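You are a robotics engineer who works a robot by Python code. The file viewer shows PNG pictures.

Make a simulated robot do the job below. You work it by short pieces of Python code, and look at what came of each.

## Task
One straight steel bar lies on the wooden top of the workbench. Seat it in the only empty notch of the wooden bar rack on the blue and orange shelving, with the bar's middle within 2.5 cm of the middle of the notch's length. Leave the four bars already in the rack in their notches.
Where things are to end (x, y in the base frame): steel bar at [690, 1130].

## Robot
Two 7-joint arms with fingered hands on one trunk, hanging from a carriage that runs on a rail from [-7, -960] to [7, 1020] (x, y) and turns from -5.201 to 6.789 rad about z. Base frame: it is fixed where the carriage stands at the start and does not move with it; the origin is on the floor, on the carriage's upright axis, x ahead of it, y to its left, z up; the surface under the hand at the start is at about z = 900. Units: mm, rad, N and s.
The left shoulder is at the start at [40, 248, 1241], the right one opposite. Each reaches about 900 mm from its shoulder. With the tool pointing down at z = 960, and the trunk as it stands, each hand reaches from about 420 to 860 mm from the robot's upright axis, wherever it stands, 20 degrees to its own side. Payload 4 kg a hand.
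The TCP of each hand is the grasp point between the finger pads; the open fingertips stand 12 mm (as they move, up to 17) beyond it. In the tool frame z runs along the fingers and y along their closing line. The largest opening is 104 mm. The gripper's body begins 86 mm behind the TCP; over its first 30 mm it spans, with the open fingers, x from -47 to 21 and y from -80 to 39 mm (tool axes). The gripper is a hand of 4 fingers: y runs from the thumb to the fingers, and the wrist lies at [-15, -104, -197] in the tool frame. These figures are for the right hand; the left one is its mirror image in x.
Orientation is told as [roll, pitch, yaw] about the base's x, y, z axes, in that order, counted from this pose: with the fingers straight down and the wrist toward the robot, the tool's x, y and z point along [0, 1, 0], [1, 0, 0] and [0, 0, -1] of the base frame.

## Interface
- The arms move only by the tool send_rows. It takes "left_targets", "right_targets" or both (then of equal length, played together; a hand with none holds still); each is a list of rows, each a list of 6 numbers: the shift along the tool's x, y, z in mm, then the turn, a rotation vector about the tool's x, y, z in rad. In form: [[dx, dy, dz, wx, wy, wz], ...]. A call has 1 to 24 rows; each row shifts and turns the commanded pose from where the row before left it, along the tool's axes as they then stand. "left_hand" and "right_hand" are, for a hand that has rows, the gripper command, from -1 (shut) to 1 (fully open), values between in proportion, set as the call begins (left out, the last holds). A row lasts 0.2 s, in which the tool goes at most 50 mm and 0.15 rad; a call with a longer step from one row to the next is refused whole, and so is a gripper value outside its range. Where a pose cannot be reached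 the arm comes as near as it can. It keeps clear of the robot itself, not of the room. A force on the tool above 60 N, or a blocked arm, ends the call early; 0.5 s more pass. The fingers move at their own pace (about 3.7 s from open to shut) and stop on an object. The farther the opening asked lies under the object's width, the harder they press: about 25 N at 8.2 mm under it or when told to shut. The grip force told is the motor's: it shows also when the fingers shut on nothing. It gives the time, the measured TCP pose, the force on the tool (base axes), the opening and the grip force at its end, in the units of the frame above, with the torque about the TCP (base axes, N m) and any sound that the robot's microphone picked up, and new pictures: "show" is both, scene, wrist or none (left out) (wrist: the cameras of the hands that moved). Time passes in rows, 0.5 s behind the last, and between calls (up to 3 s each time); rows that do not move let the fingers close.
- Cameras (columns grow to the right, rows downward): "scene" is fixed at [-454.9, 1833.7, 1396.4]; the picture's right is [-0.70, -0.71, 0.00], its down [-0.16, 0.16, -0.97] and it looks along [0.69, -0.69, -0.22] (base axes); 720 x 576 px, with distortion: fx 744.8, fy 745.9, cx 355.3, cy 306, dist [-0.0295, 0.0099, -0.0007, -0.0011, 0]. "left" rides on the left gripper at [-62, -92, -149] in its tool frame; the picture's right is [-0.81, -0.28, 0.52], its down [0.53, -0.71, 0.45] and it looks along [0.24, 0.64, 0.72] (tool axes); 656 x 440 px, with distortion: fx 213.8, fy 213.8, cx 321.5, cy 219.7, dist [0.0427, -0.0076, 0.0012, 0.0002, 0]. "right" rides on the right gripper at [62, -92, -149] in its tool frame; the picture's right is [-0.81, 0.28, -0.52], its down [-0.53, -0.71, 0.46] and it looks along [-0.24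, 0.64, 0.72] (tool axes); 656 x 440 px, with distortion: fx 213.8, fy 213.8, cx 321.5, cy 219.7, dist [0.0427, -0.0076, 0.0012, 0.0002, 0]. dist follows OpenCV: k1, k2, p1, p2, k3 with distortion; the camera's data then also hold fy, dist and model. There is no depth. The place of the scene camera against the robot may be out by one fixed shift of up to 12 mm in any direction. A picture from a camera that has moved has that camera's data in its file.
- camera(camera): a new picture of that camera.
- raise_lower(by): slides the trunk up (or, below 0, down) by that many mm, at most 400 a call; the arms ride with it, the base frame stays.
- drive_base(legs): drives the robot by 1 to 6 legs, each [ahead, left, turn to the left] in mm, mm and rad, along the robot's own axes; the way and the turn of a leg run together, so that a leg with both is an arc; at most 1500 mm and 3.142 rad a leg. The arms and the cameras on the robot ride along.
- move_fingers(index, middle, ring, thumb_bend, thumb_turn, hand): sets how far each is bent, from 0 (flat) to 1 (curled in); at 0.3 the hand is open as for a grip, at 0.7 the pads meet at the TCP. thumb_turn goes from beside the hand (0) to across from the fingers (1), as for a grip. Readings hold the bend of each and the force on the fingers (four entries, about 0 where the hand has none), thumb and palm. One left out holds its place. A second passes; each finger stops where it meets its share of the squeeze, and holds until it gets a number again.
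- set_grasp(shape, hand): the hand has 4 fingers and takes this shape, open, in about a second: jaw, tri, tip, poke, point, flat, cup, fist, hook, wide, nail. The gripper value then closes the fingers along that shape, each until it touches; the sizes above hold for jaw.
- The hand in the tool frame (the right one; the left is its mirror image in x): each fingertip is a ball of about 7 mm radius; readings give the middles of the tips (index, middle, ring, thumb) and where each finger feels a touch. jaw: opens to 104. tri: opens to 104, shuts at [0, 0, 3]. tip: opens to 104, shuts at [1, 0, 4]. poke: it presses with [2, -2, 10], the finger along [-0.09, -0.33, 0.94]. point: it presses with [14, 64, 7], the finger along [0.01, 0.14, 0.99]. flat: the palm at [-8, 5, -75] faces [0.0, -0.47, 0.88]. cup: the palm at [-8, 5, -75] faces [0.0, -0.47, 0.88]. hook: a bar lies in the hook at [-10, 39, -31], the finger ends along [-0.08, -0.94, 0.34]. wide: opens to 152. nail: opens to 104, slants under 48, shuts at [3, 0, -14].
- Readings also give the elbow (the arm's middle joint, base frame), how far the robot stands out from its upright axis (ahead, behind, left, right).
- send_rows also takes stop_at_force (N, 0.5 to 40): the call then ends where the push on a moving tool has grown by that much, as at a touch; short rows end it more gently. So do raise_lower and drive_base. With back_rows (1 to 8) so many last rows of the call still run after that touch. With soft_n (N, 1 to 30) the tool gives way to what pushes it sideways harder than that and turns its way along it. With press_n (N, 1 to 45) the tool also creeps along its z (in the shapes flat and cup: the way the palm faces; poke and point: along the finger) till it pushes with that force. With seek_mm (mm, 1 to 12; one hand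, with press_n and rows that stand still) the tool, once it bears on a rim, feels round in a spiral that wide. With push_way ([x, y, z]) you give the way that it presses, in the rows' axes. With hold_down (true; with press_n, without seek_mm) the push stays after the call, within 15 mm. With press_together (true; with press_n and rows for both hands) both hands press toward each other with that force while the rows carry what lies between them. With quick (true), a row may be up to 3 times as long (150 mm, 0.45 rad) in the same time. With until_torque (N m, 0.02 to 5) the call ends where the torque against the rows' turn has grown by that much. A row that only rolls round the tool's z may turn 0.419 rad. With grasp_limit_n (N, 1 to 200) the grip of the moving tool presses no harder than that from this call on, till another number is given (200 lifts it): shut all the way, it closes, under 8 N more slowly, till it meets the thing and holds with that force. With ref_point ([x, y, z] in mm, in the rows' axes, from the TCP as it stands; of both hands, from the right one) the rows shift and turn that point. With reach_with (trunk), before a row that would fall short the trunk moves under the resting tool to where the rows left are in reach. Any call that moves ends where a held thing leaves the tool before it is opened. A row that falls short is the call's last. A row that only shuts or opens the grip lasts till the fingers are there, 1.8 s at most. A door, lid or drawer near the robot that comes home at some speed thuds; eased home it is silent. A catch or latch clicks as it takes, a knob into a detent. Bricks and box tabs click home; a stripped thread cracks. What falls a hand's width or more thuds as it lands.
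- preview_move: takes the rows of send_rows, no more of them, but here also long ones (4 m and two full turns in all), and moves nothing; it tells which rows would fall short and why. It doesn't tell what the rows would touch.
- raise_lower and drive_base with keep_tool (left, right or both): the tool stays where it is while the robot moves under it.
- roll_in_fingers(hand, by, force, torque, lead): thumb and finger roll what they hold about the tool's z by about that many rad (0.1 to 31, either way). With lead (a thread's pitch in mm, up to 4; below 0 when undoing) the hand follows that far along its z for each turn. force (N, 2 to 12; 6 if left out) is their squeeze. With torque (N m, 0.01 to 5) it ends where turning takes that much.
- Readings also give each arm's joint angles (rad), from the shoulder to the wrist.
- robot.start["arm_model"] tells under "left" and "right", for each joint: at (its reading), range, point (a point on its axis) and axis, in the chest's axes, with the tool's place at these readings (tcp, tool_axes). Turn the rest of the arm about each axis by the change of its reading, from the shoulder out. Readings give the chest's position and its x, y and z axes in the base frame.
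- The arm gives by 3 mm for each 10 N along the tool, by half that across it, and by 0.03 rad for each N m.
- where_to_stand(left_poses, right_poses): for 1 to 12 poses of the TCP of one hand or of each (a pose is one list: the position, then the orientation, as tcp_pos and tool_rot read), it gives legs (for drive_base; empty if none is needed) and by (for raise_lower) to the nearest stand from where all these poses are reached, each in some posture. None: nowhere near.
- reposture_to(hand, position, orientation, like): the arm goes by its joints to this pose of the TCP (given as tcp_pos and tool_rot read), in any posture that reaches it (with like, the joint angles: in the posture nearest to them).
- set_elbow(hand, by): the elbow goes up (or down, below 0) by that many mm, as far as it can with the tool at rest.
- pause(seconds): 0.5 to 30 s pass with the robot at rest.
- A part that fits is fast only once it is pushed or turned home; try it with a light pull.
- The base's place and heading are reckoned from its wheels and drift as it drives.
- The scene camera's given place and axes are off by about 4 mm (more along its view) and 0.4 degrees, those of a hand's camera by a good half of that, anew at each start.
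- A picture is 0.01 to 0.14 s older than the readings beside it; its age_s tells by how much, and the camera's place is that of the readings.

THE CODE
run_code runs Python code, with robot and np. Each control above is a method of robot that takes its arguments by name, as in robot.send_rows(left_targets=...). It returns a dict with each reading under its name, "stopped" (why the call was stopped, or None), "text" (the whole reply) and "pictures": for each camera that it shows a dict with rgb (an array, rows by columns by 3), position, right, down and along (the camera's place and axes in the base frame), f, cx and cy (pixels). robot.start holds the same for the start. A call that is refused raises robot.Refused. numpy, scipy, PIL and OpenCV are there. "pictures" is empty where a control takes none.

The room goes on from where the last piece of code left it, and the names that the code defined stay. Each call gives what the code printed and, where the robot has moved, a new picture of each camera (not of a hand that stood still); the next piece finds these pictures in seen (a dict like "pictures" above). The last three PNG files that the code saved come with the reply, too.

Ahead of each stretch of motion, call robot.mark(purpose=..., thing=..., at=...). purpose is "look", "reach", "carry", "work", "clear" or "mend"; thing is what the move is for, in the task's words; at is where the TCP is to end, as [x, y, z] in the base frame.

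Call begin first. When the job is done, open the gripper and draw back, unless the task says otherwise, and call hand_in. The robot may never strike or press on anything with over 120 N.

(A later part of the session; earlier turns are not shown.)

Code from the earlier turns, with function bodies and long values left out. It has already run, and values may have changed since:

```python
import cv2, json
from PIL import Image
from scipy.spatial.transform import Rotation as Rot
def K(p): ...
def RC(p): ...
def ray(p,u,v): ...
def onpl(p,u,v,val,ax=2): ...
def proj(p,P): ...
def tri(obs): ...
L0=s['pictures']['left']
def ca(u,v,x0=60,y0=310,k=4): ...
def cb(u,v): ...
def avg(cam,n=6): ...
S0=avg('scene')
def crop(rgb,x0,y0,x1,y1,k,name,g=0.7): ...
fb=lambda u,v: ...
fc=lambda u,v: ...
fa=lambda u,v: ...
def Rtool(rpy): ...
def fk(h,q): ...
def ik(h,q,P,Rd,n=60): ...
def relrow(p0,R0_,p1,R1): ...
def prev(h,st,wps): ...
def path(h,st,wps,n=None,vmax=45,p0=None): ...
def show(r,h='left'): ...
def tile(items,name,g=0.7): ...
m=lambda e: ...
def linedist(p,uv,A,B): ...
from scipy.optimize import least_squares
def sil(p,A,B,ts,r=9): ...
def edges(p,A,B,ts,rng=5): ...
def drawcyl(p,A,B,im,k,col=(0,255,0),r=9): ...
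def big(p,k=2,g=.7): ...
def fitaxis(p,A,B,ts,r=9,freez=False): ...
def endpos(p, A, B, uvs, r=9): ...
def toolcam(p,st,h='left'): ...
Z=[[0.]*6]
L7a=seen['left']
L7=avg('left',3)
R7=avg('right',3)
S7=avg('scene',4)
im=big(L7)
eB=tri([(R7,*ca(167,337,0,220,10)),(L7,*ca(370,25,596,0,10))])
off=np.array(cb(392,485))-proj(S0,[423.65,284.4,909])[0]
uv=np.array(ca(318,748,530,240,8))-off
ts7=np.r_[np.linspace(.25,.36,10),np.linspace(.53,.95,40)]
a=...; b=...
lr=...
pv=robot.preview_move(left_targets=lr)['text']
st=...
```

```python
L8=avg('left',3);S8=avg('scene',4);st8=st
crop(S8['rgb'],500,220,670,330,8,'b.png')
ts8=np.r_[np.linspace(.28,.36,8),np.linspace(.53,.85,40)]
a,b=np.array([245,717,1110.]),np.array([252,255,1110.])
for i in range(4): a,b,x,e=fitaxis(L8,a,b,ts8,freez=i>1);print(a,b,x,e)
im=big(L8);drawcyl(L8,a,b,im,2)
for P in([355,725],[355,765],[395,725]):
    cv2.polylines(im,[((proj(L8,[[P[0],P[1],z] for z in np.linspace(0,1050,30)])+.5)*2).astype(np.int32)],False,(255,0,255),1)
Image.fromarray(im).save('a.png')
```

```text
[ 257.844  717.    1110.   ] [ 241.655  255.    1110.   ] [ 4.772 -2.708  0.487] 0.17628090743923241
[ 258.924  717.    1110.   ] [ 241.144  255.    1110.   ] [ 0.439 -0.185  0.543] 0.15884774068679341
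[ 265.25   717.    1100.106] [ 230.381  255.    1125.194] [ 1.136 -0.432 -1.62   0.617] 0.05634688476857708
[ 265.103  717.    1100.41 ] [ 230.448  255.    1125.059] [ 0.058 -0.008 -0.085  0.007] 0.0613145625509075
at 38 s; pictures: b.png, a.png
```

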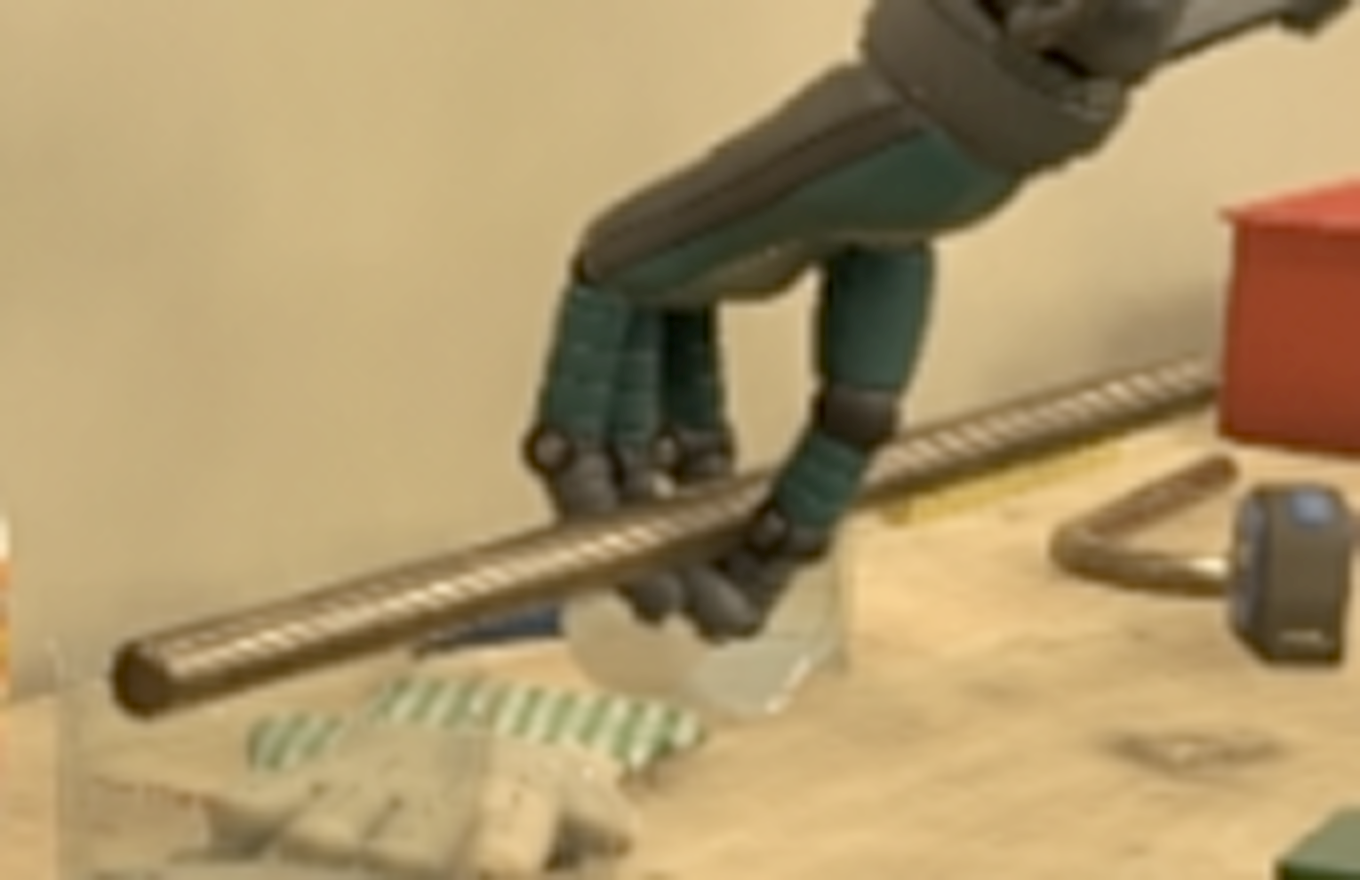

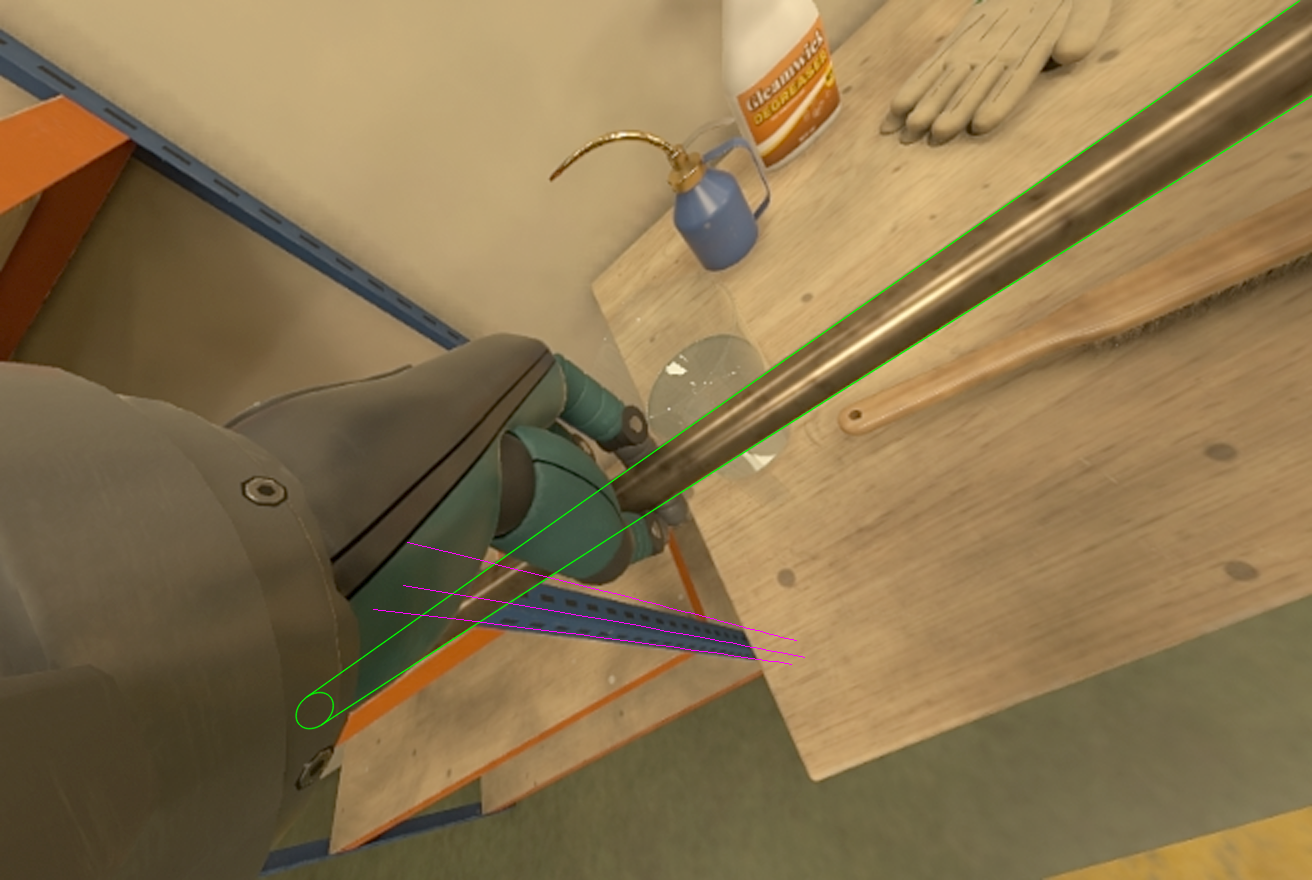

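```python
print('far post',onpl(L8,*fa(300,862),365,0),onpl(L8,*fa(450,812),365,0))
A8,B8=a.copy(),b.copy()
robot.mark(purpose='carry',thing='steel bar',at=[252,1300,1091])
st=robot.drive_base(legs=[[0.9,820,0]]);show(st);print(st['right_tcp_pos'],st['right_ft_force'])
```

```text
far post [ 365.    1845.681  568.267] [ 365.    1699.395  295.992]
stopped None
  time_s 42.9
  left_tcp_pos [246.4, 1317.6, 1092.2]
  left_tool_rot [0.077, 0.003, -0.007]
  left_ft_force [-0.1, -0.6, -9.7]
  left_ft_torque [-0.08, 0.05, 0.11]
  left_grip_width 0.2
  left_grip_force 24.9
  left_shape jaw
  left_bend [0.71, 0.73, 0.72, 0.71, 1.0]
  left_finger forces [9.1, 5.5, 2.0, 0.0, 10.7, 0.1]
  left_fingertips [[-5.2, 5.5, 2.8], [11.3, -2.4, 1.5], [26.7, 3.0, -3.2], [0.4, -2.6, 0.2]]
  left_touch [[-7.7, 13.4, -17.0], [10.7, 10.4, -13.6], [27.7, 2.9, -9.7], [-0.1, -5.5, -19.4]]
  left_joint angles [1.255, 2.477, -1.335, 2.162, 1.967, -0.836, -0.414]
  left_elbow [-185.0, 1182.2, 1318.8]
  trunk travel left (down, up) [-363.0, 400.0]
  robot x, y, heading [10.8, 710.1, 0.012]
  stands out [557.0, 255.0, 655.0, 619.0]
  chest position [4.6, 713.3, 1240.8]
  chest axes [[0.9999, 0.0103, -0.0003], [-0.0103, 0.9999, -0.0006], [0.0003, 0.0006, 1.0]]
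[498.7, 441.3, 1187.7] [0.3, -0.2, 0.6]
at 43 s; pictures: scene, right, left
```

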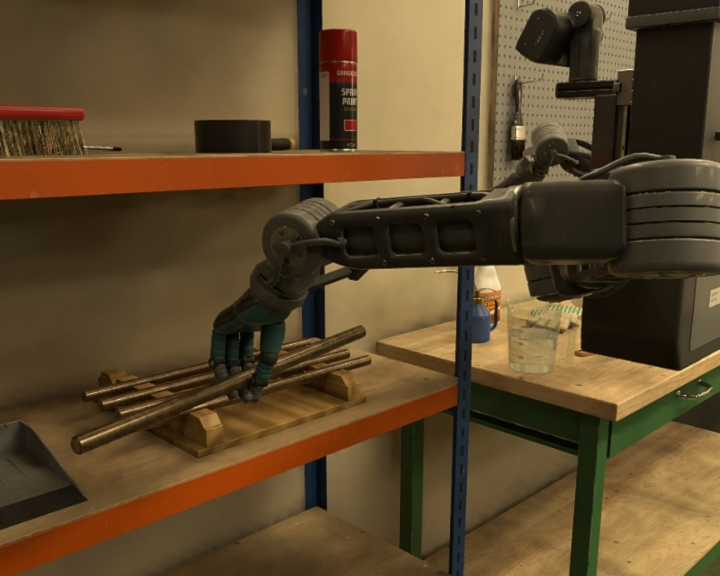

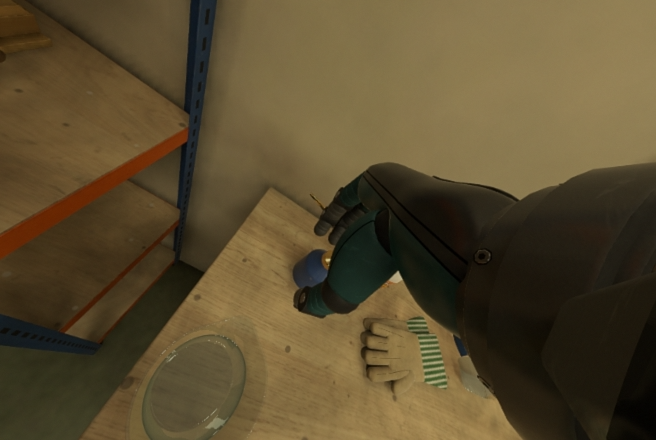

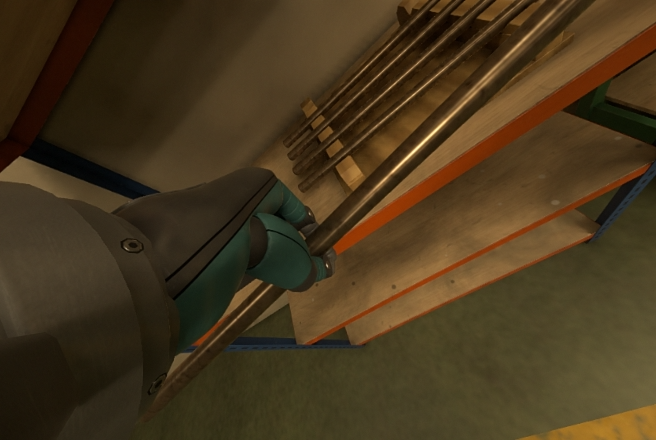

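```python
L9=avg('left',5);S9=avg('scene',4);st9=st
print('change',(np.abs(L9['rgb'].astype(int)-seen['left']['rgb']).max(2)>25).sum())
crop(S9['rgb'],60,290,380,470,4,'b.png')
crop(L9['rgb'],270,0,600,220,4,'c.png',0.55)
p=np.array(st['left_tcp_pos'])
a=onpl(L9,150,410,p[1]+232,1);b=onpl(L9,560,10,p[1]-150,1)
print(a,b)
ts9=np.r_[np.linspace(.08,.36,20),np.linspace(.53,.8,40)]
a,b=p+[-38,232,5],p+[42,-220,35]
im=big(L9,2,.55);drawcyl(L9,a,b,im,2);Image.fromarray(im).save('a.png')
```

```text
change 0
[ 210.537 1549.6   1099.171] [ 227.5   1167.6   1166.837]
at 43 s; pictures: b.png, c.png, a.png
```

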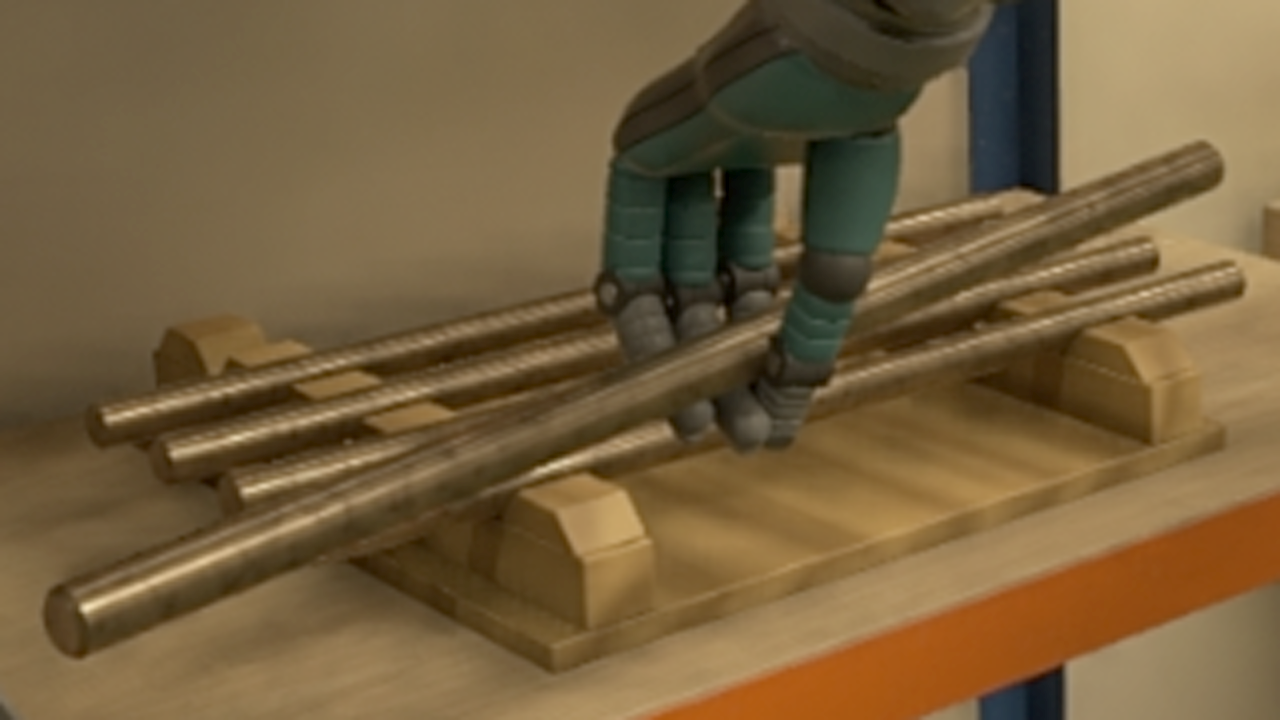

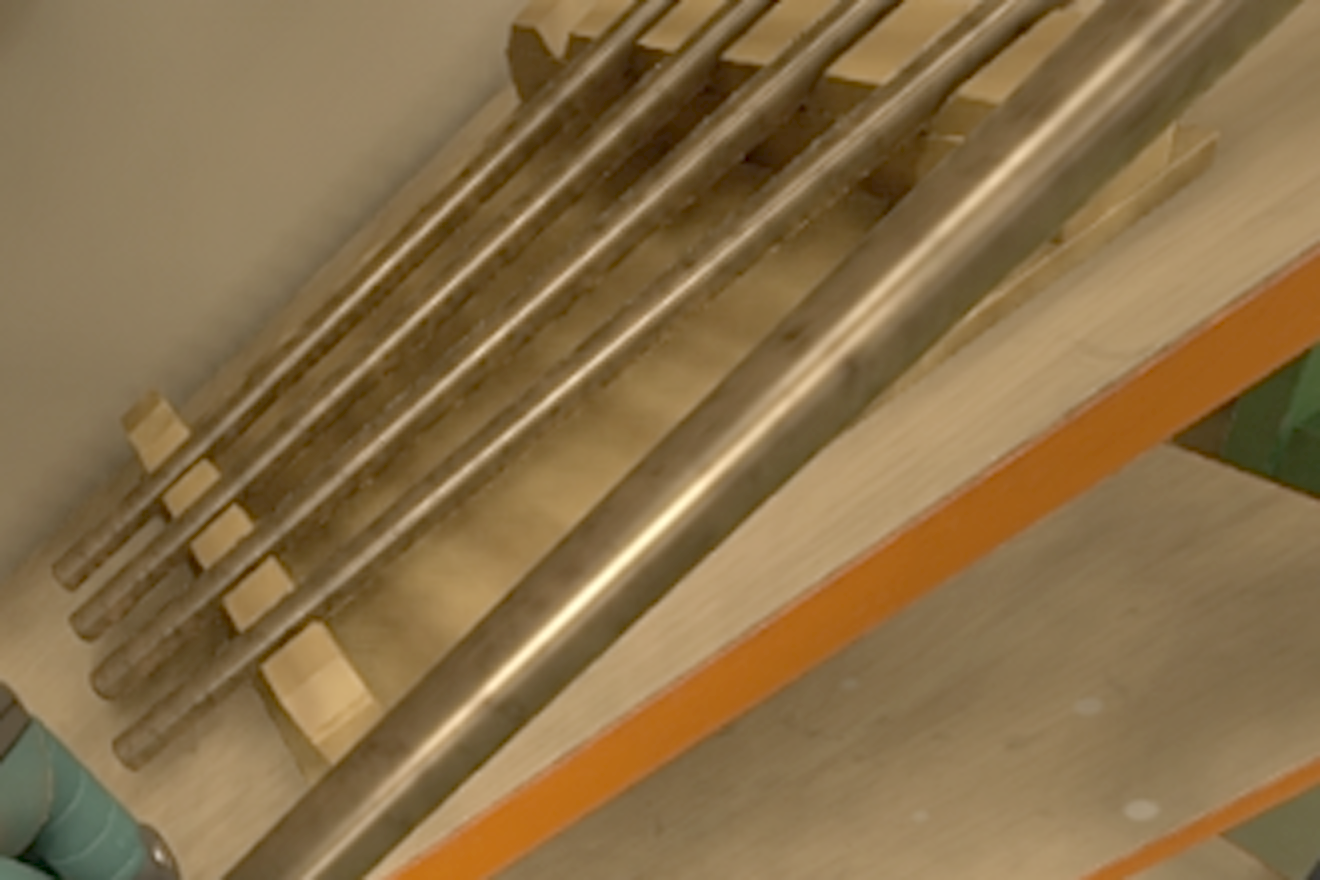

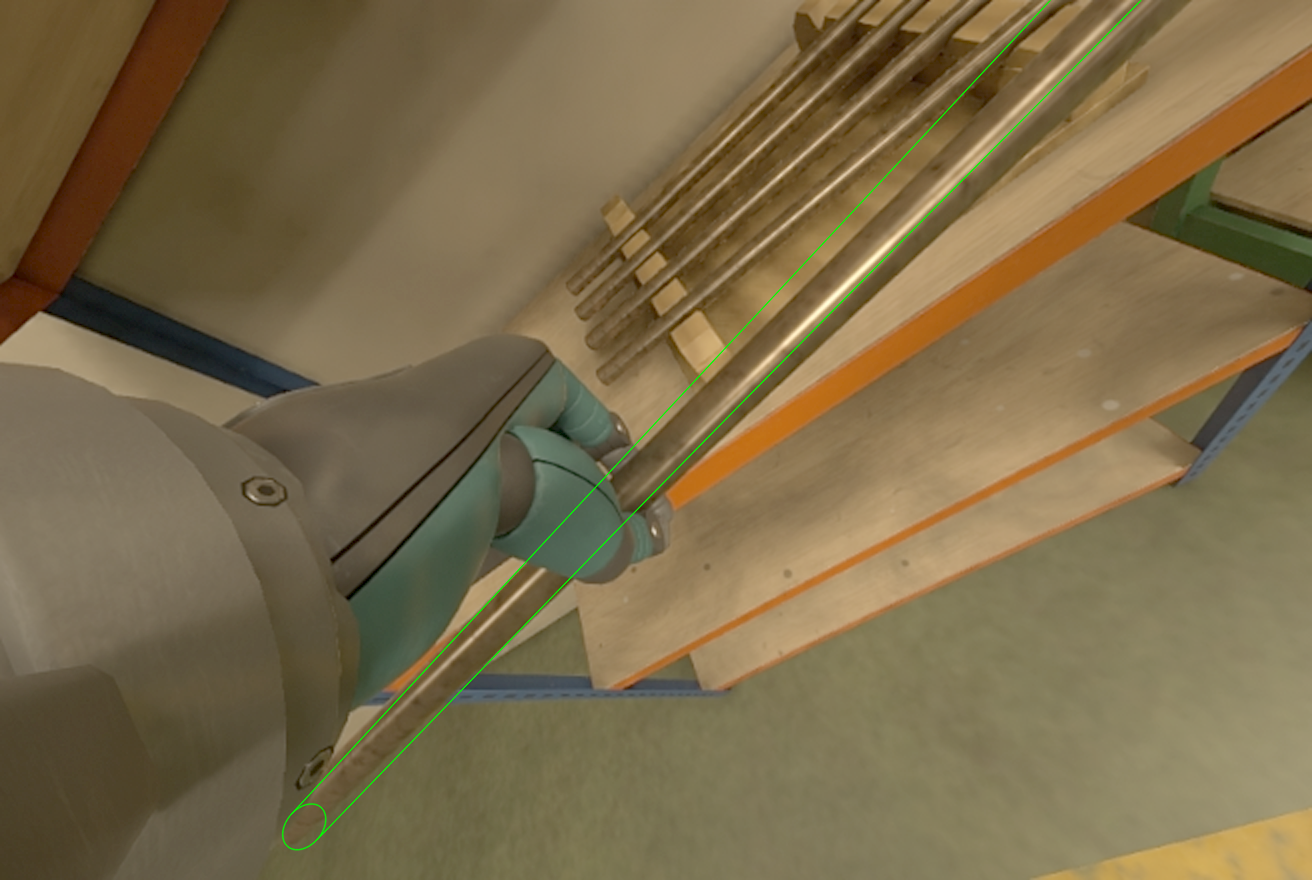

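```python
g9=lambda u,v: ca(u,v,60,290,4); h9=lambda u,v: ca(u,v,270,0,4)
Rt=Rtool(st['left_tool_rot']);tips=np.array(st['left_tcp_pos'])+np.array(st['left_fingertips'])@Rt.T
print(proj(S9,tips[1:]),[g9(745,430),g9(693,418),g9(775,428)])
pairs=[(fb(540,560),h9(125,752)),(fb(250,398),h9(82,627)),(fb(118,330),h9(63,577)),(fb(955,468),h9(262,662)),(fb(1085,425),h9(320,620)),(fb(1035,500),h9(288,705)),(fb(1170,455),h9(347,660)),(fb(800,392),h9(222,598)),(fb(925,350),h9(272,556)),(fb(648,320),h9(190,541)),(fb(778,283),h9(236,503)),(fb(505,255),h9(163,497)),(fb(635,220),h9(206,458)),(fb(255,135),h9(120,420)),(fb(380,105),h9(157,388)),(fc(168,177),h9(511,25)),(fc(222,197),h9(535,30)),(fc(300,222),h9(570,35)),(fc(925,425),h9(955,96)),(fc(1208,610),h9(1216,130))]
def adj(p,x):
    q=dict(p);R=Rot.from_rotvec(x[3:]).as_matrix();q['position']=p['position']+x[:3]
    for k in('right','down','along'):q[k]=R@p[k]
    return q
def plane(p,uvs):
    D=np.array([ray(p,*q) for q in uvs]);return np.linalg.svd(D)[2][2]
n1=plane(L9,[h9(222,880),h9(700,400),h9(1095,0),fa(420,671)]);n2=plane(L9,[h9(370,880),h9(800,472),h9(1305,0),fa(440,712)]);n9=n1+n2*np.sign(n1@n2);n9/=np.linalg.norm(n9)
def hit(S,uv,n,o): d=ray(S,*uv);return S['position']+d*((o-S['position'])@n)/(d@n)
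def f(x):
    S=adj(S9,x);r=[x[:3]/8,x[3:]/0.008]
    r.append((proj(S,tips[1:])-[g9(745,430),g9(693,418),g9(775,428)]).ravel()/1.0)
    for u,v in pairs: r.append(np.ravel(tri([(S,*u),(L9,*v)])[1])/0.7)
    return np.concatenate(r)
o=least_squares(f,np.zeros(6),x_scale=[1,1,1,.001,.001,.001],loss='soft_l1');XS=o.x;print(XS,np.abs(o.fun).max())
SA=adj(S9,XS)
for u,v in pairs: print(tri([(SA,*u),(L9,*v)]))
a=hit(SA,g9(65,622),n9,L9['position']);b=hit(SA,g9(1207,165),n9,L9['position']);print(a,b,np.linalg.norm(a-b),Rt.T@((a+b)/2-st['left_tcp_pos']),(a-b)/461)
print(fitaxis(L9,a,b,np.r_[np.linspace(.1,.36,20),np.linspace(.53,.7,30)],freez=True))
```

```text
[[245.087 393.889]
 [232.013 391.108]
 [252.523 391.442]] [(245.875, 397.125), (232.875, 394.125), (253.375, 396.625)]
[ 2.855 -2.733  0.899 -0.005  0.002  0.003] 2.4488040217563025
(array([ 464.867, 1357.859,  999.629]), [array([-0.022, -0.069]), array([0.046, 0.014])])
(array([ 576.67 , 1357.151,  999.221]), [array([0.101, 0.149]), array([-0.099, -0.083])])
(array([ 632.947, 1357.403,  998.899]), [array([-0.092, -0.257]), array([0.152, 0.123])])
(array([ 450.913, 1281.672, 1000.444]), [array([0.056, 0.035]), array([-0.047, -0.035])])
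(array([ 450.235, 1252.82 , 1000.329]), [array([0.749, 0.778]), array([-0.842, -0.47 ])])
(array([ 420.664, 1282.389, 1001.352]), [array([1.077, 1.087]), array([-1.191, -0.648])])
(array([ 419.287, 1253.768, 1002.415]), [array([1.405, 1.302]), array([-1.591, -0.794])])
(array([ 504.485, 1282.204, 1001.462]), [array([-0.176, -0.288]), array([0.228, 0.155])])
(array([ 505.623, 1253.365, 1001.375]), [array([0.274, 0.336]), array([-0.305, -0.203])])
(array([ 562.109, 1281.695, 1001.   ]), [array([-0.202, -0.387]), array([0.273, 0.217])])
(array([ 561.061, 1252.824, 1001.07 ]), [array([0.121, 0.16 ]), array([-0.129, -0.094])])
(array([ 617.237, 1282.541, 1000.514]), [array([-0.071, -0.185]), array([0.118, 0.107])])
(array([ 618.374, 1252.246,  999.989]), [array([0.129, 0.204]), array([-0.143, -0.115])])
(array([ 729.087, 1281.6  , 1000.009]), [array([-0.135, -0.416]), array([0.233, 0.249])])
(array([ 728.634, 1252.272,  999.286]), [array([0.125, 0.262]), array([-0.152, -0.143])])
(array([ 722.025, 1004.394, 1001.646]), [array([-0.175, -0.359]), array([0.252, 0.37 ])])
(array([ 700.882, 1003.411, 1000.398]), [array([-0.115, -0.223]), array([0.163, 0.245])])
(array([ 670.288, 1002.639, 1000.094]), [array([-0.073, -0.132]), array([0.101, 0.161])])
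(array([ 444.818, 1005.427, 1002.201]), [array([0.109, 0.008]), array([-0.212,  0.093])])
(array([405.682, 959.146, 959.052]), [array([-0.233,  0.02 ]), array([ 0.499, -0.184])])
[ 197.076 1559.679 1112.607] [ 277.694 1098.45  1124.989] 468.3853244779037 [ 13.411  -9.175 -25.615] [-0.175  1.    -0.027]
(array([ 214.176, 1559.679, 1095.85 ]), array([ 274.161, 1098.45 , 1128.797]), array([ 3.985, -2.548, -4.919,  3.182]), np.float64(0.08588595694359302))
at 43 s; pictures: none, as the robot has not moved
```

```python
def handpose(c,dirw,ct,dt,pitch):
    dirw=np.array(dirw)/np.linalg.norm(dirw)
    o=least_squares(lambda x:Rtool([x[0],pitch,x[1]])@dt-dirw,[0,0]);rpy=[o.x[0],pitch,o.x[1]]
    return np.r_[np.array(c)-Rtool(rpy)@ct,rpy]
dt=Rt.T@np.array([-0.15,1,-0.05]);dt/=np.linalg.norm(dt);ct=np.array([11,2,-19.7]);print(dt)
DN=[0.016,1,0.0]
W=[handpose([390,1262,1062],[-0.08,1,0],ct,dt,0.12),handpose([600,1160,1053],[0,1,0],ct,dt,0.15),handpose([675,1132,1049],DN,ct,dt,0.15),handpose([688,1128,1030],DN,ct,dt,0.15)]
print(np.array(W))
q=st['left_joint angles'];ch=np.array(st['chest position']);P0=np.r_[st['left_tcp_pos'],st['left_tool_rot']]
for w in W:
    for t in np.linspace(.1,1,10):
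        P=P0+(w-P0)*t;q,e,pts=ik('left',q,P[:3]-ch,Rtool(P[3:]),10)
        if abs(t-.5)<.01 or t==1: print(P[:3].round(),'elbow',(pts[3]+ch).round(),'wrist',(pts[5]+ch).round())
    P0=w
lr=path('left',st,W,n=22)
pv=robot.preview_move(left_targets=lr)['text'];print(pv)
if pv.startswith('every'):
    robot.mark(purpose='carry',thing='steel bar',at=[float(v) for v in W[-1][:3]])
    st=robot.send_rows(left_targets=lr);show(st)
```

```text
[ 0.98  -0.155  0.126]
[[ 384.865 1253.569 1041.613    0.109    0.12    -0.077]
 [ 593.592 1152.005 1032.798    0.104    0.15    -0.157]
 [ 668.465 1124.109 1028.798    0.104    0.15    -0.173]
 [ 681.465 1120.109 1009.798    0.104    0.15    -0.173]]
[ 316. 1286. 1067.] elbow [-118. 1227. 1336.] wrist [ 224. 1286. 1271.]
[ 385. 1254. 1042.] elbow [ -41. 1266. 1319.] wrist [ 305. 1253. 1250.]
[ 489. 1203. 1037.] elbow [  69. 1287. 1246.] wrist [ 412. 1206. 1247.]
[ 594. 1152. 1033.] elbow [ 185. 1250. 1183.] wrist [ 520. 1158. 1244.]
[ 631. 1138. 1031.] elbow [ 221. 1228. 1175.] wrist [ 557. 1145. 1242.]
[ 668. 1124. 1029.] elbow [ 256. 1200. 1172.] wrist [ 595. 1131. 1240.]
[ 675. 1122. 1019.] elbow [ 260. 1195. 1170.] wrist [ 601. 1129. 1230.]
[ 681. 1120. 1010.] elbow [ 265. 1190. 1167.] wrist [ 608. 1127. 1221.]
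every row is in reach
left fingertips at the last pose, as now bent (base frame): [[685.0, 1114.0, 1005.0], [679.0, 1132.0, 1009.0], [689.0, 1146.0, 1014.0], [679.0, 1121.0, 1008.0]]
stopped None
  time_s 48.7
  left_tcp_pos [680.4, 1117.6, 1009.8]
  left_tool_rot [0.107, 0.152, -0.172]
  left_ft_force [-0.7, 0.3, -9.6]
  left_ft_torque [-0.02, 0.1, -0.02]
  left_grip_width 0.2
  left_grip_force 25.2
  left_shape jaw
  left_bend [0.71, 0.72, 0.71, 0.7, 1.0]
  left_finger forces [7.4, 5.4, 1.9, 0.0, 8.7, 0.0]
  left_fingertips [[-4.0, 7.7, 3.0], [11.2, -1.3, 1.9], [27.2, 4.0, -1.4], [-0.2, -1.6, 1.2]]
  left_touch [[-6.0, 14.6, -18.8], [12.3, 11.3, -14.0], [26.6, 4.7, -9.2], [0.0, -4.7, -19.0]]
  left_joint angles [1.178, 0.836, -0.963, 1.222, 1.08, -1.274, 0.052]
  left_elbow [263.2, 1188.5, 1166.8]
  left joints allow a turn about the tool's z of [0.873, -1.92]
  trunk travel left (down, up) [-363.0, 400.0]
  robot x, y, heading [10.8, 710.1, 0.012]
  stands out [736.0, 94.0, 549.0, 619.0]
  chest position [4.1, 713.5, 1240.3]
  chest axes [[0.9999, 0.0103, -0.0008], [-0.0103, 0.9999, -0.0005], [0.0008, 0.0005, 1.0]]
at 49 s; pictures: scene, left
```

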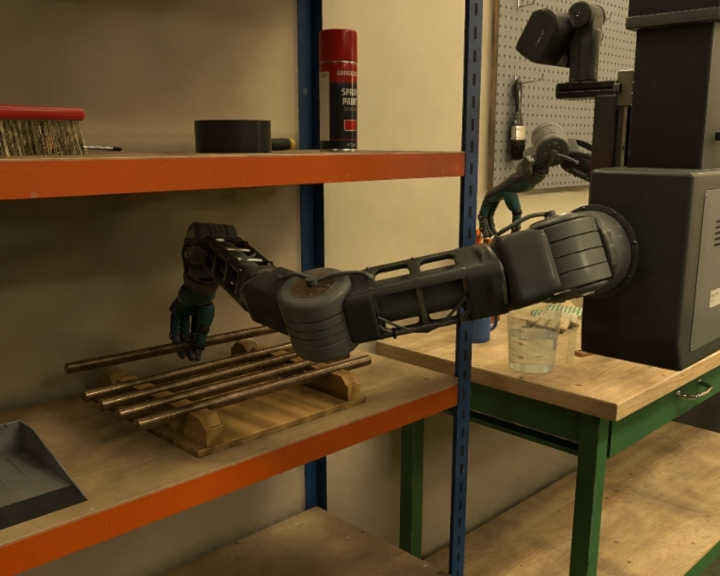

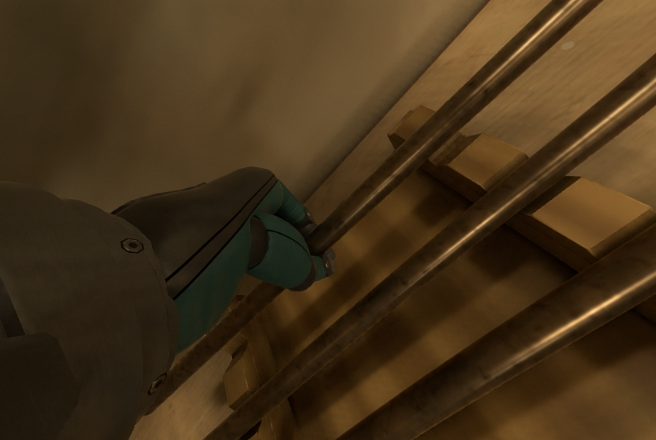

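```python
L10=avg('left',6);S10=adj(avg('scene',5),XS);st10=st
Rt=Rtool(st['left_tool_rot']);c=st['left_tcp_pos']+Rt@ct;a=c+230.7*Rt@dt;b=c-230.7*Rt@dt;print(a,b)
im=big(L10,2,.5);drawcyl(L10,a,b,im,2)
u=np.array([.016,1,0]);N=np.array([688,1128,998.])
for k in(1,2): drawcyl(L10,N-[56*k,0,0]+230*u,N-[56*k,0,0]-200*u,im,2,(0,200,255))
for sy in(-124.5,-154.5,124.5,154.5):
    for sx in(-36.5,-15.5,15.5,36.5):
        q=(proj(L10,N+sy*u+[sx,0,2.5])[0]+.5)*2;cv2.circle(im,tuple(int(v) for v in q),2,(255,0,255),-1)
Image.fromarray(im).save('a.png');Image.fromarray(big(L10,2,.5)).save('c.png')
im=big(S10,5,.6);drawcyl(S10,a,b,im,5);Image.fromarray(im[290*5:440*5,50*5:320*5]).save('b.png')
```

```text
[ 690.454 1356.099 1030.817] [ 683.46   894.754 1029.222]
at 49 s; pictures: a.png, c.png, b.png
```

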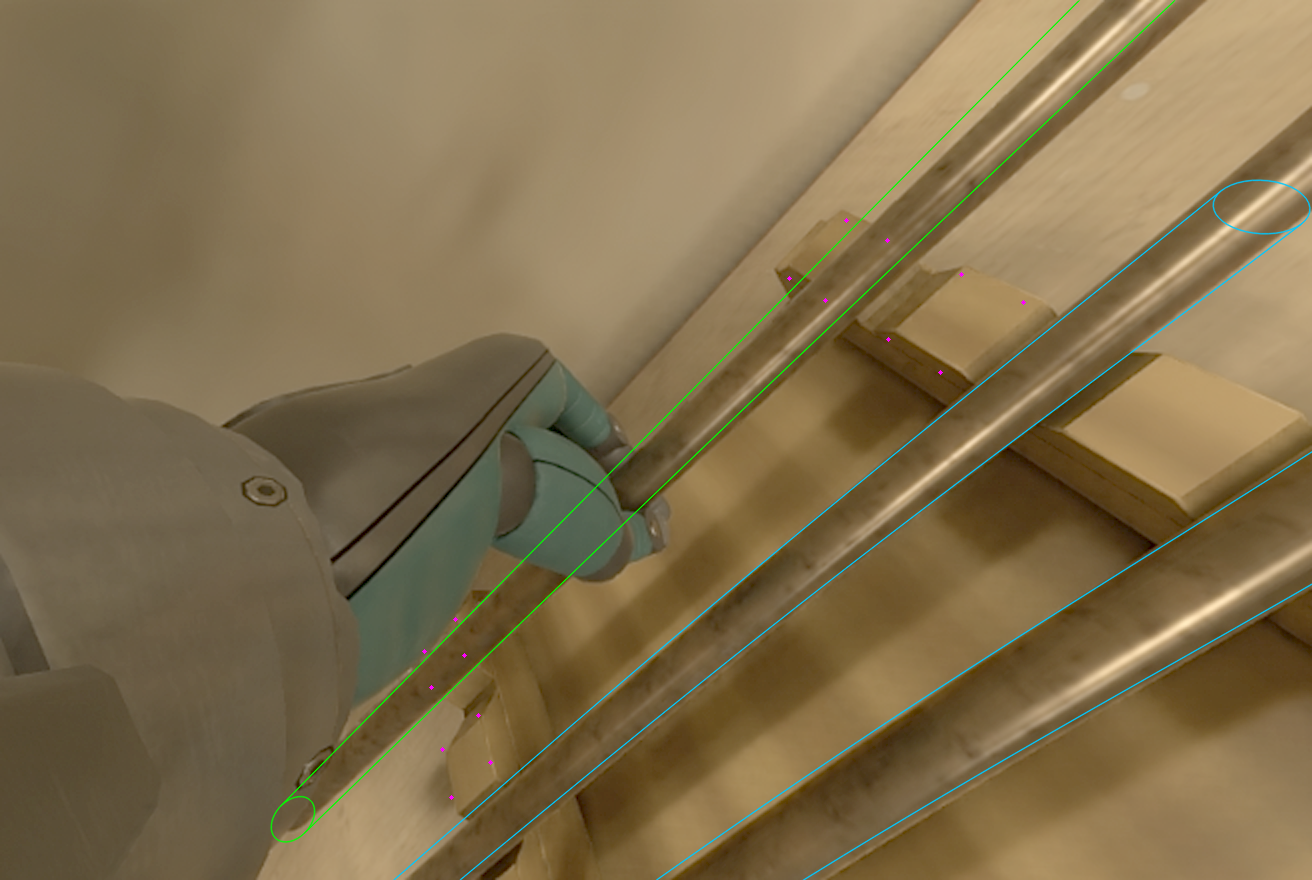

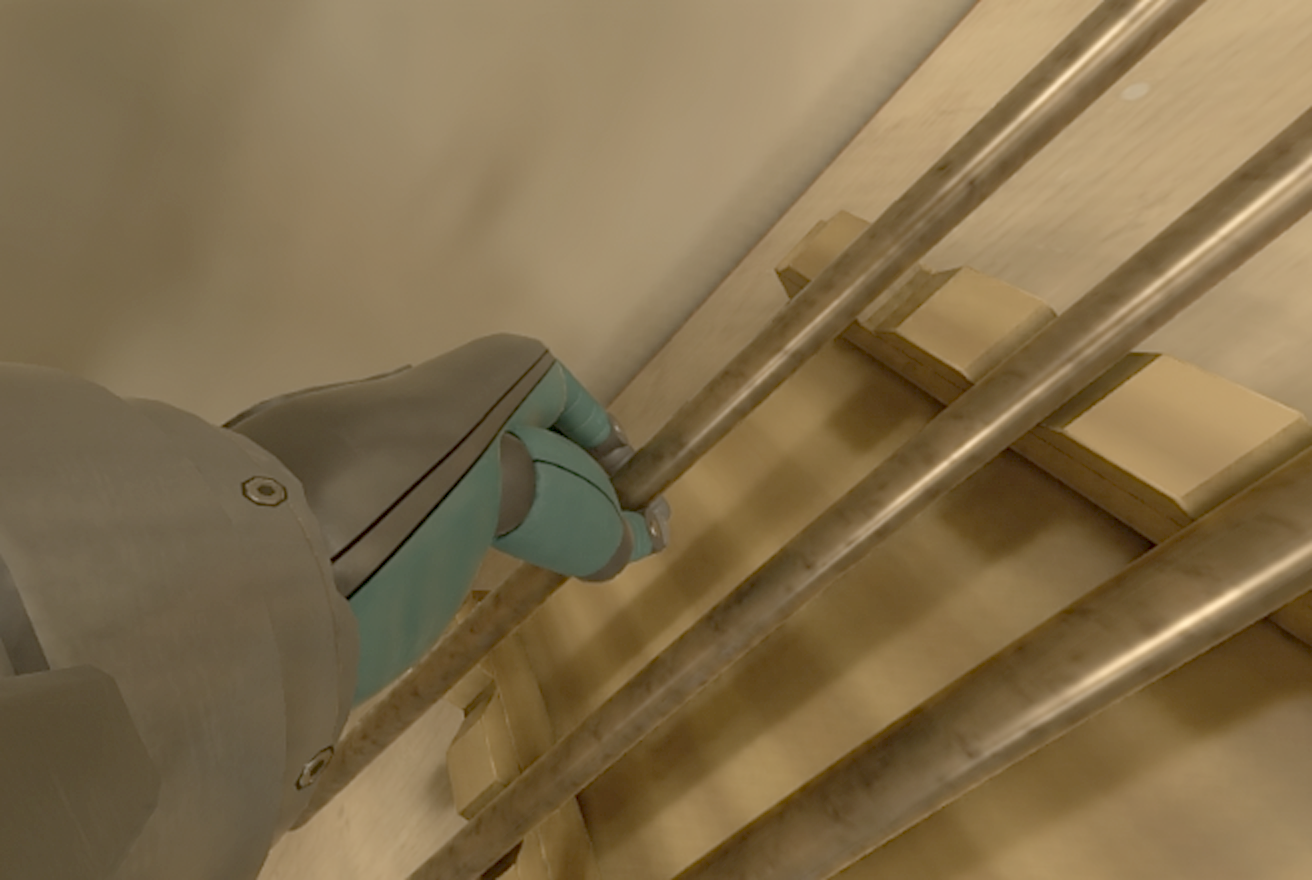

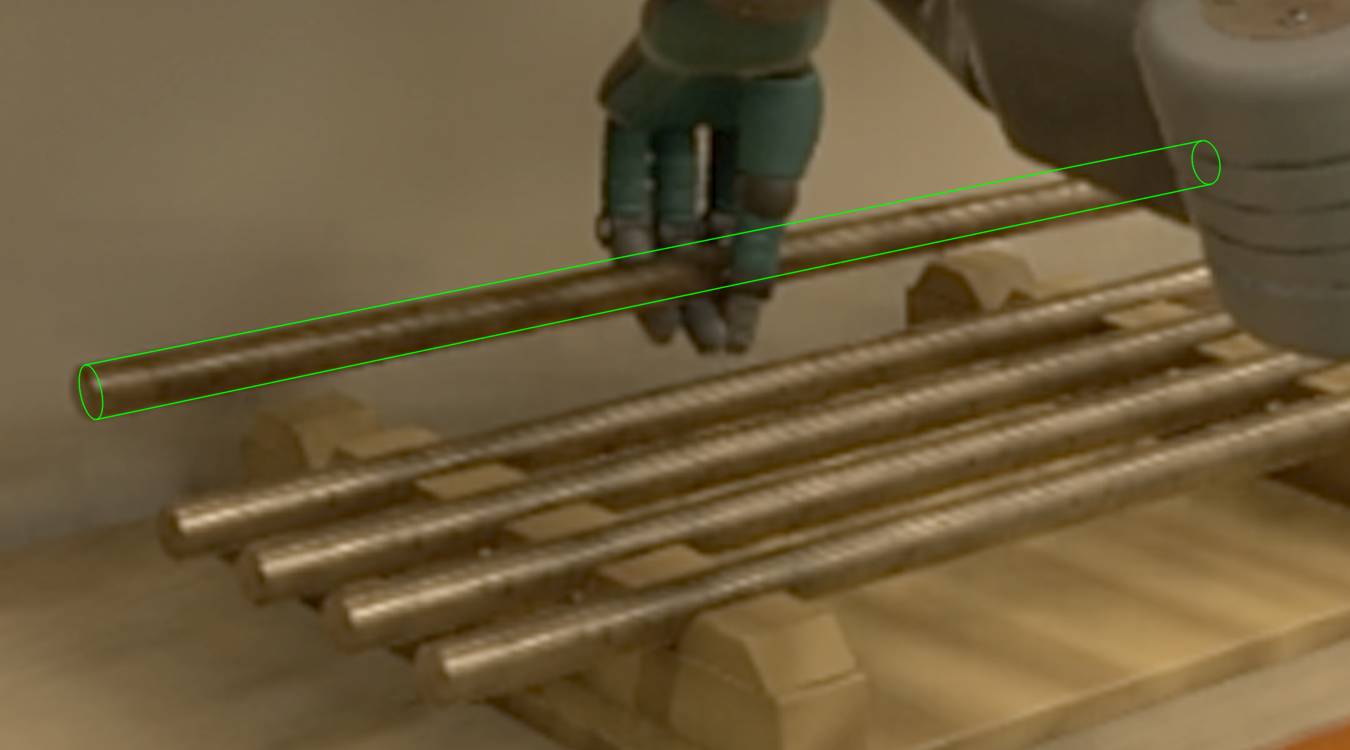

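```python
n1=plane(L10,[fa(1103,0),fa(868,228),fa(640,449),fa(400,681)]);n2=plane(L10,[fa(1204,0),fa(918,264),fa(660,495),fa(295,828)]);n=n1+n2*np.sign(n1@n2);n/=np.linalg.norm(n)
def toplane(P): P=P.copy();P[0]-=((P-L10['position'])@n)/n[0];return P
a2,b2=toplane(a+[0,0,-.5]),toplane(b+[0,0,1.5]);print(a2,b2)
dt2=Rt.T@(a2-b2);dt2/=np.linalg.norm(dt2);ct2=Rt.T@((a2+b2)/2-st['left_tcp_pos'])
w1=handpose([688,1127,1012],DN,ct2,dt2,0.15);w2=handpose([688,1127,993],DN,ct2,dt2,0.15);print(w1,w2)
if abs(a2[0]-691.7)<12 and abs(b2[0]-684.3)<14:
    robot.mark(purpose='carry',thing='steel bar',at=[float(w2[0]),float(w2[1]),978])
    st=robot.send_rows(left_targets=path('left',st,[w1,w2],n=10),stop_at_force=7);show(st)
```

```text
[ 694.241 1356.099 1030.317] [ 675.471  894.754 1030.722]
[ 683.782 1119.083  991.264    0.108    0.15    -0.147] [ 683.782 1119.083  972.264    0.108    0.15    -0.147]
stopped stopped in row 9 (left hand): the force on the tool changed by as much as was asked; the commanded pose now lies on the row's line, as far along as the tool got
  time_s 51.0
  left_tcp_pos [684.6, 1120.3, 982.0]
  left_tool_rot [0.106, 0.151, -0.149]
  left_ft_force [-0.4, 1.0, -9.3]
  left_ft_torque [0.02, 0.06, 0.05]
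  left_grip_width 0.2
  left_grip_force 24.8
  left_shape jaw
  left_bend [0.71, 0.73, 0.72, 0.7, 1.0]
  left_finger forces [8.5, 5.6, 1.7, 0.1, 10.6, 0.1]
  left_fingertips [[-5.4, 5.9, 2.9], [9.8, -2.9, 2.4], [27.1, 3.1, -2.0], [0.3, -1.2, 2.1]]
  left_touch [[-8.0, 14.4, -17.9], [10.4, 10.5, -13.9], [28.2, 4.7, -9.6], [-0.2, -4.4, -19.2]]
  left_joint angles [1.14, 0.82, -0.965, 1.194, 1.056, -1.229, 0.073]
  left_elbow [261.6, 1183.9, 1156.0]
  left joints allow a turn about the tool's z of [0.873, -1.92]
  trunk travel left (down, up) [-362.0, 401.0]
  robot x, y, heading [10.8, 710.1, 0.012]
  stands out [739.0, 94.0, 546.0, 619.0]
  chest position [3.0, 713.1, 1240.1]
  chest axes [[0.9999, 0.0103, -0.0009], [-0.0103, 0.9999, -0.0004], [0.0009, 0.0004, 1.0]]
  stopped in row 9 (left hand) the force on the tool changed by as much as was asked; the commanded pose now lies on the row's line, as far along as the tool got
at 51 s; pictures: scene, left
```

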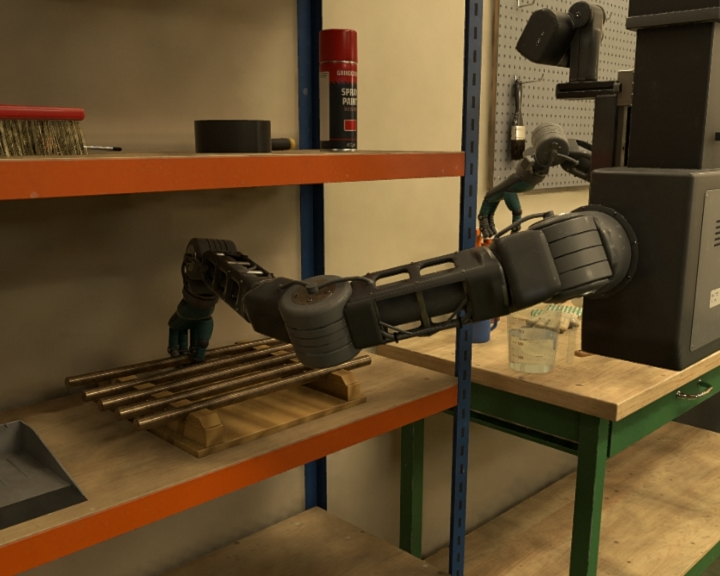

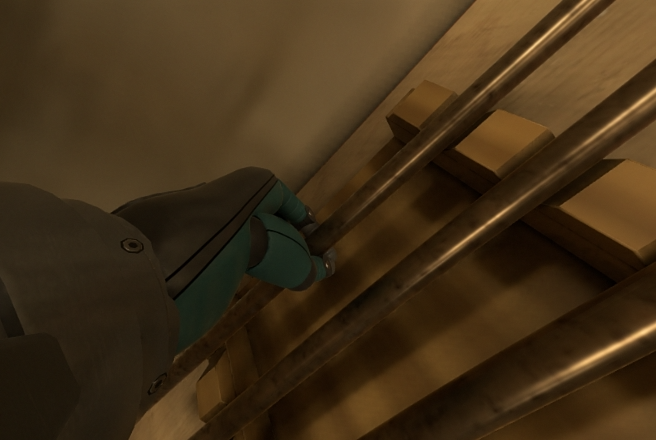

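```python
st=robot.send_rows(left_targets=path('left',st,[(684.3,1120,976.5,0.107,0.15,-0.148)],n=3));print(st['stopped'],st['left_tcp_pos'],st['left_ft_force'],st['left_finger forces'])
if abs(st['left_ft_force'][2])<3.5:
    robot.mark(purpose='clear',thing='steel bar',at=[687.5,1120,979])
    st=robot.send_rows(left_targets=Z*2+path('left',st,[(687.5,1120,979,0.107,0.15,-0.148)],n=4),left_hand=-0.31);show(st)
```

```text
None [681.7, 1122.3, 979.5] [-4.9, 0.3, -3.5] [6.4, 5.0, 1.2, 0.0, 13.4, 0.0]
at 52 s; pictures: scene, left
```

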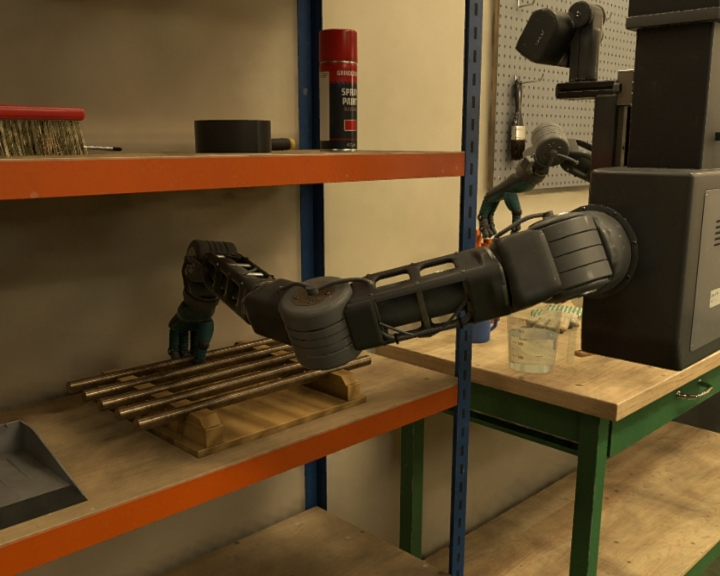

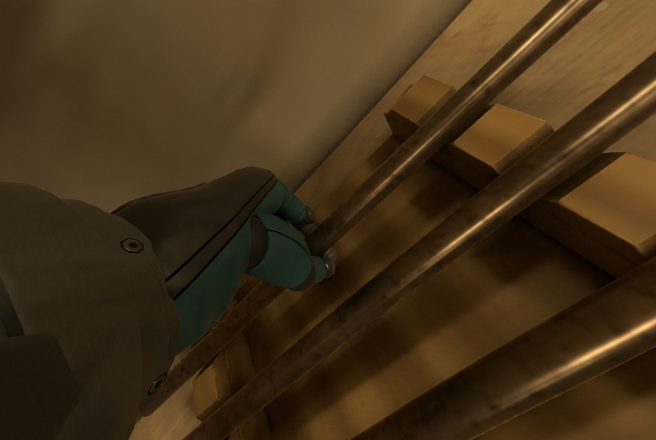

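```python
robot.mark(purpose='clear',thing='steel bar',at=[685,1121,978])
st=robot.send_rows(left_targets=Z*5,left_hand=-0.31);show(st)
Rt=Rtool(st['left_tool_rot']);print(np.array(st['left_tcp_pos'])+np.array(st['left_fingertips'])@Rt.T)
```

```text
stopped None
  time_s 55.4
  left_tcp_pos [681.5, 1121.8, 977.9]
  left_tool_rot [0.108, 0.149, -0.147]
  left_ft_force [0.4, -0.1, 0.7]
  left_mean force [-0.16, -0.09, -1.44]
  left_ft_torque [0.05, 0.0, 0.02]
  left_grip_width 35.5
  left_grip_force 0.1
  left_shape jaw
  left_bend [0.56, 0.56, 0.57, 0.57, 1.0]
  left_finger forces [0.0, 0.0, 0.0, 0.0, 0.0, 0.0]
  left_fingertips [[-5.6, 25.8, 3.2], [10.9, 24.7, 4.7], [28.1, 24.6, -0.2], [-0.1, -26.2, 3.2]]
  left_joint angles [1.127, 0.827, -0.963, 1.206, 1.054, -1.22, 0.077]
  left_elbow [260.8, 1186.0, 1152.2]
  left joints allow a turn about the tool's z of [0.873, -1.92]
  trunk travel left (down, up) [-362.0, 401.0]
  robot x, y, heading [10.8, 710.1, 0.012]
  stands out [749.0, 94.0, 548.0, 619.0]
  chest position [4.9, 713.6, 1240.4]
  chest axes [[0.9999, 0.0103, 0.0], [-0.0103, 0.9999, 0.0], [0.0, 0.0, 1.0]]
[[ 705.418 1112.979  970.327]
 [ 706.811 1129.519  970.774]
 [ 710.128 1145.78   977.44 ]
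 [ 655.437 1125.907  978.633]]
at 55 s; pictures: scene, left
```

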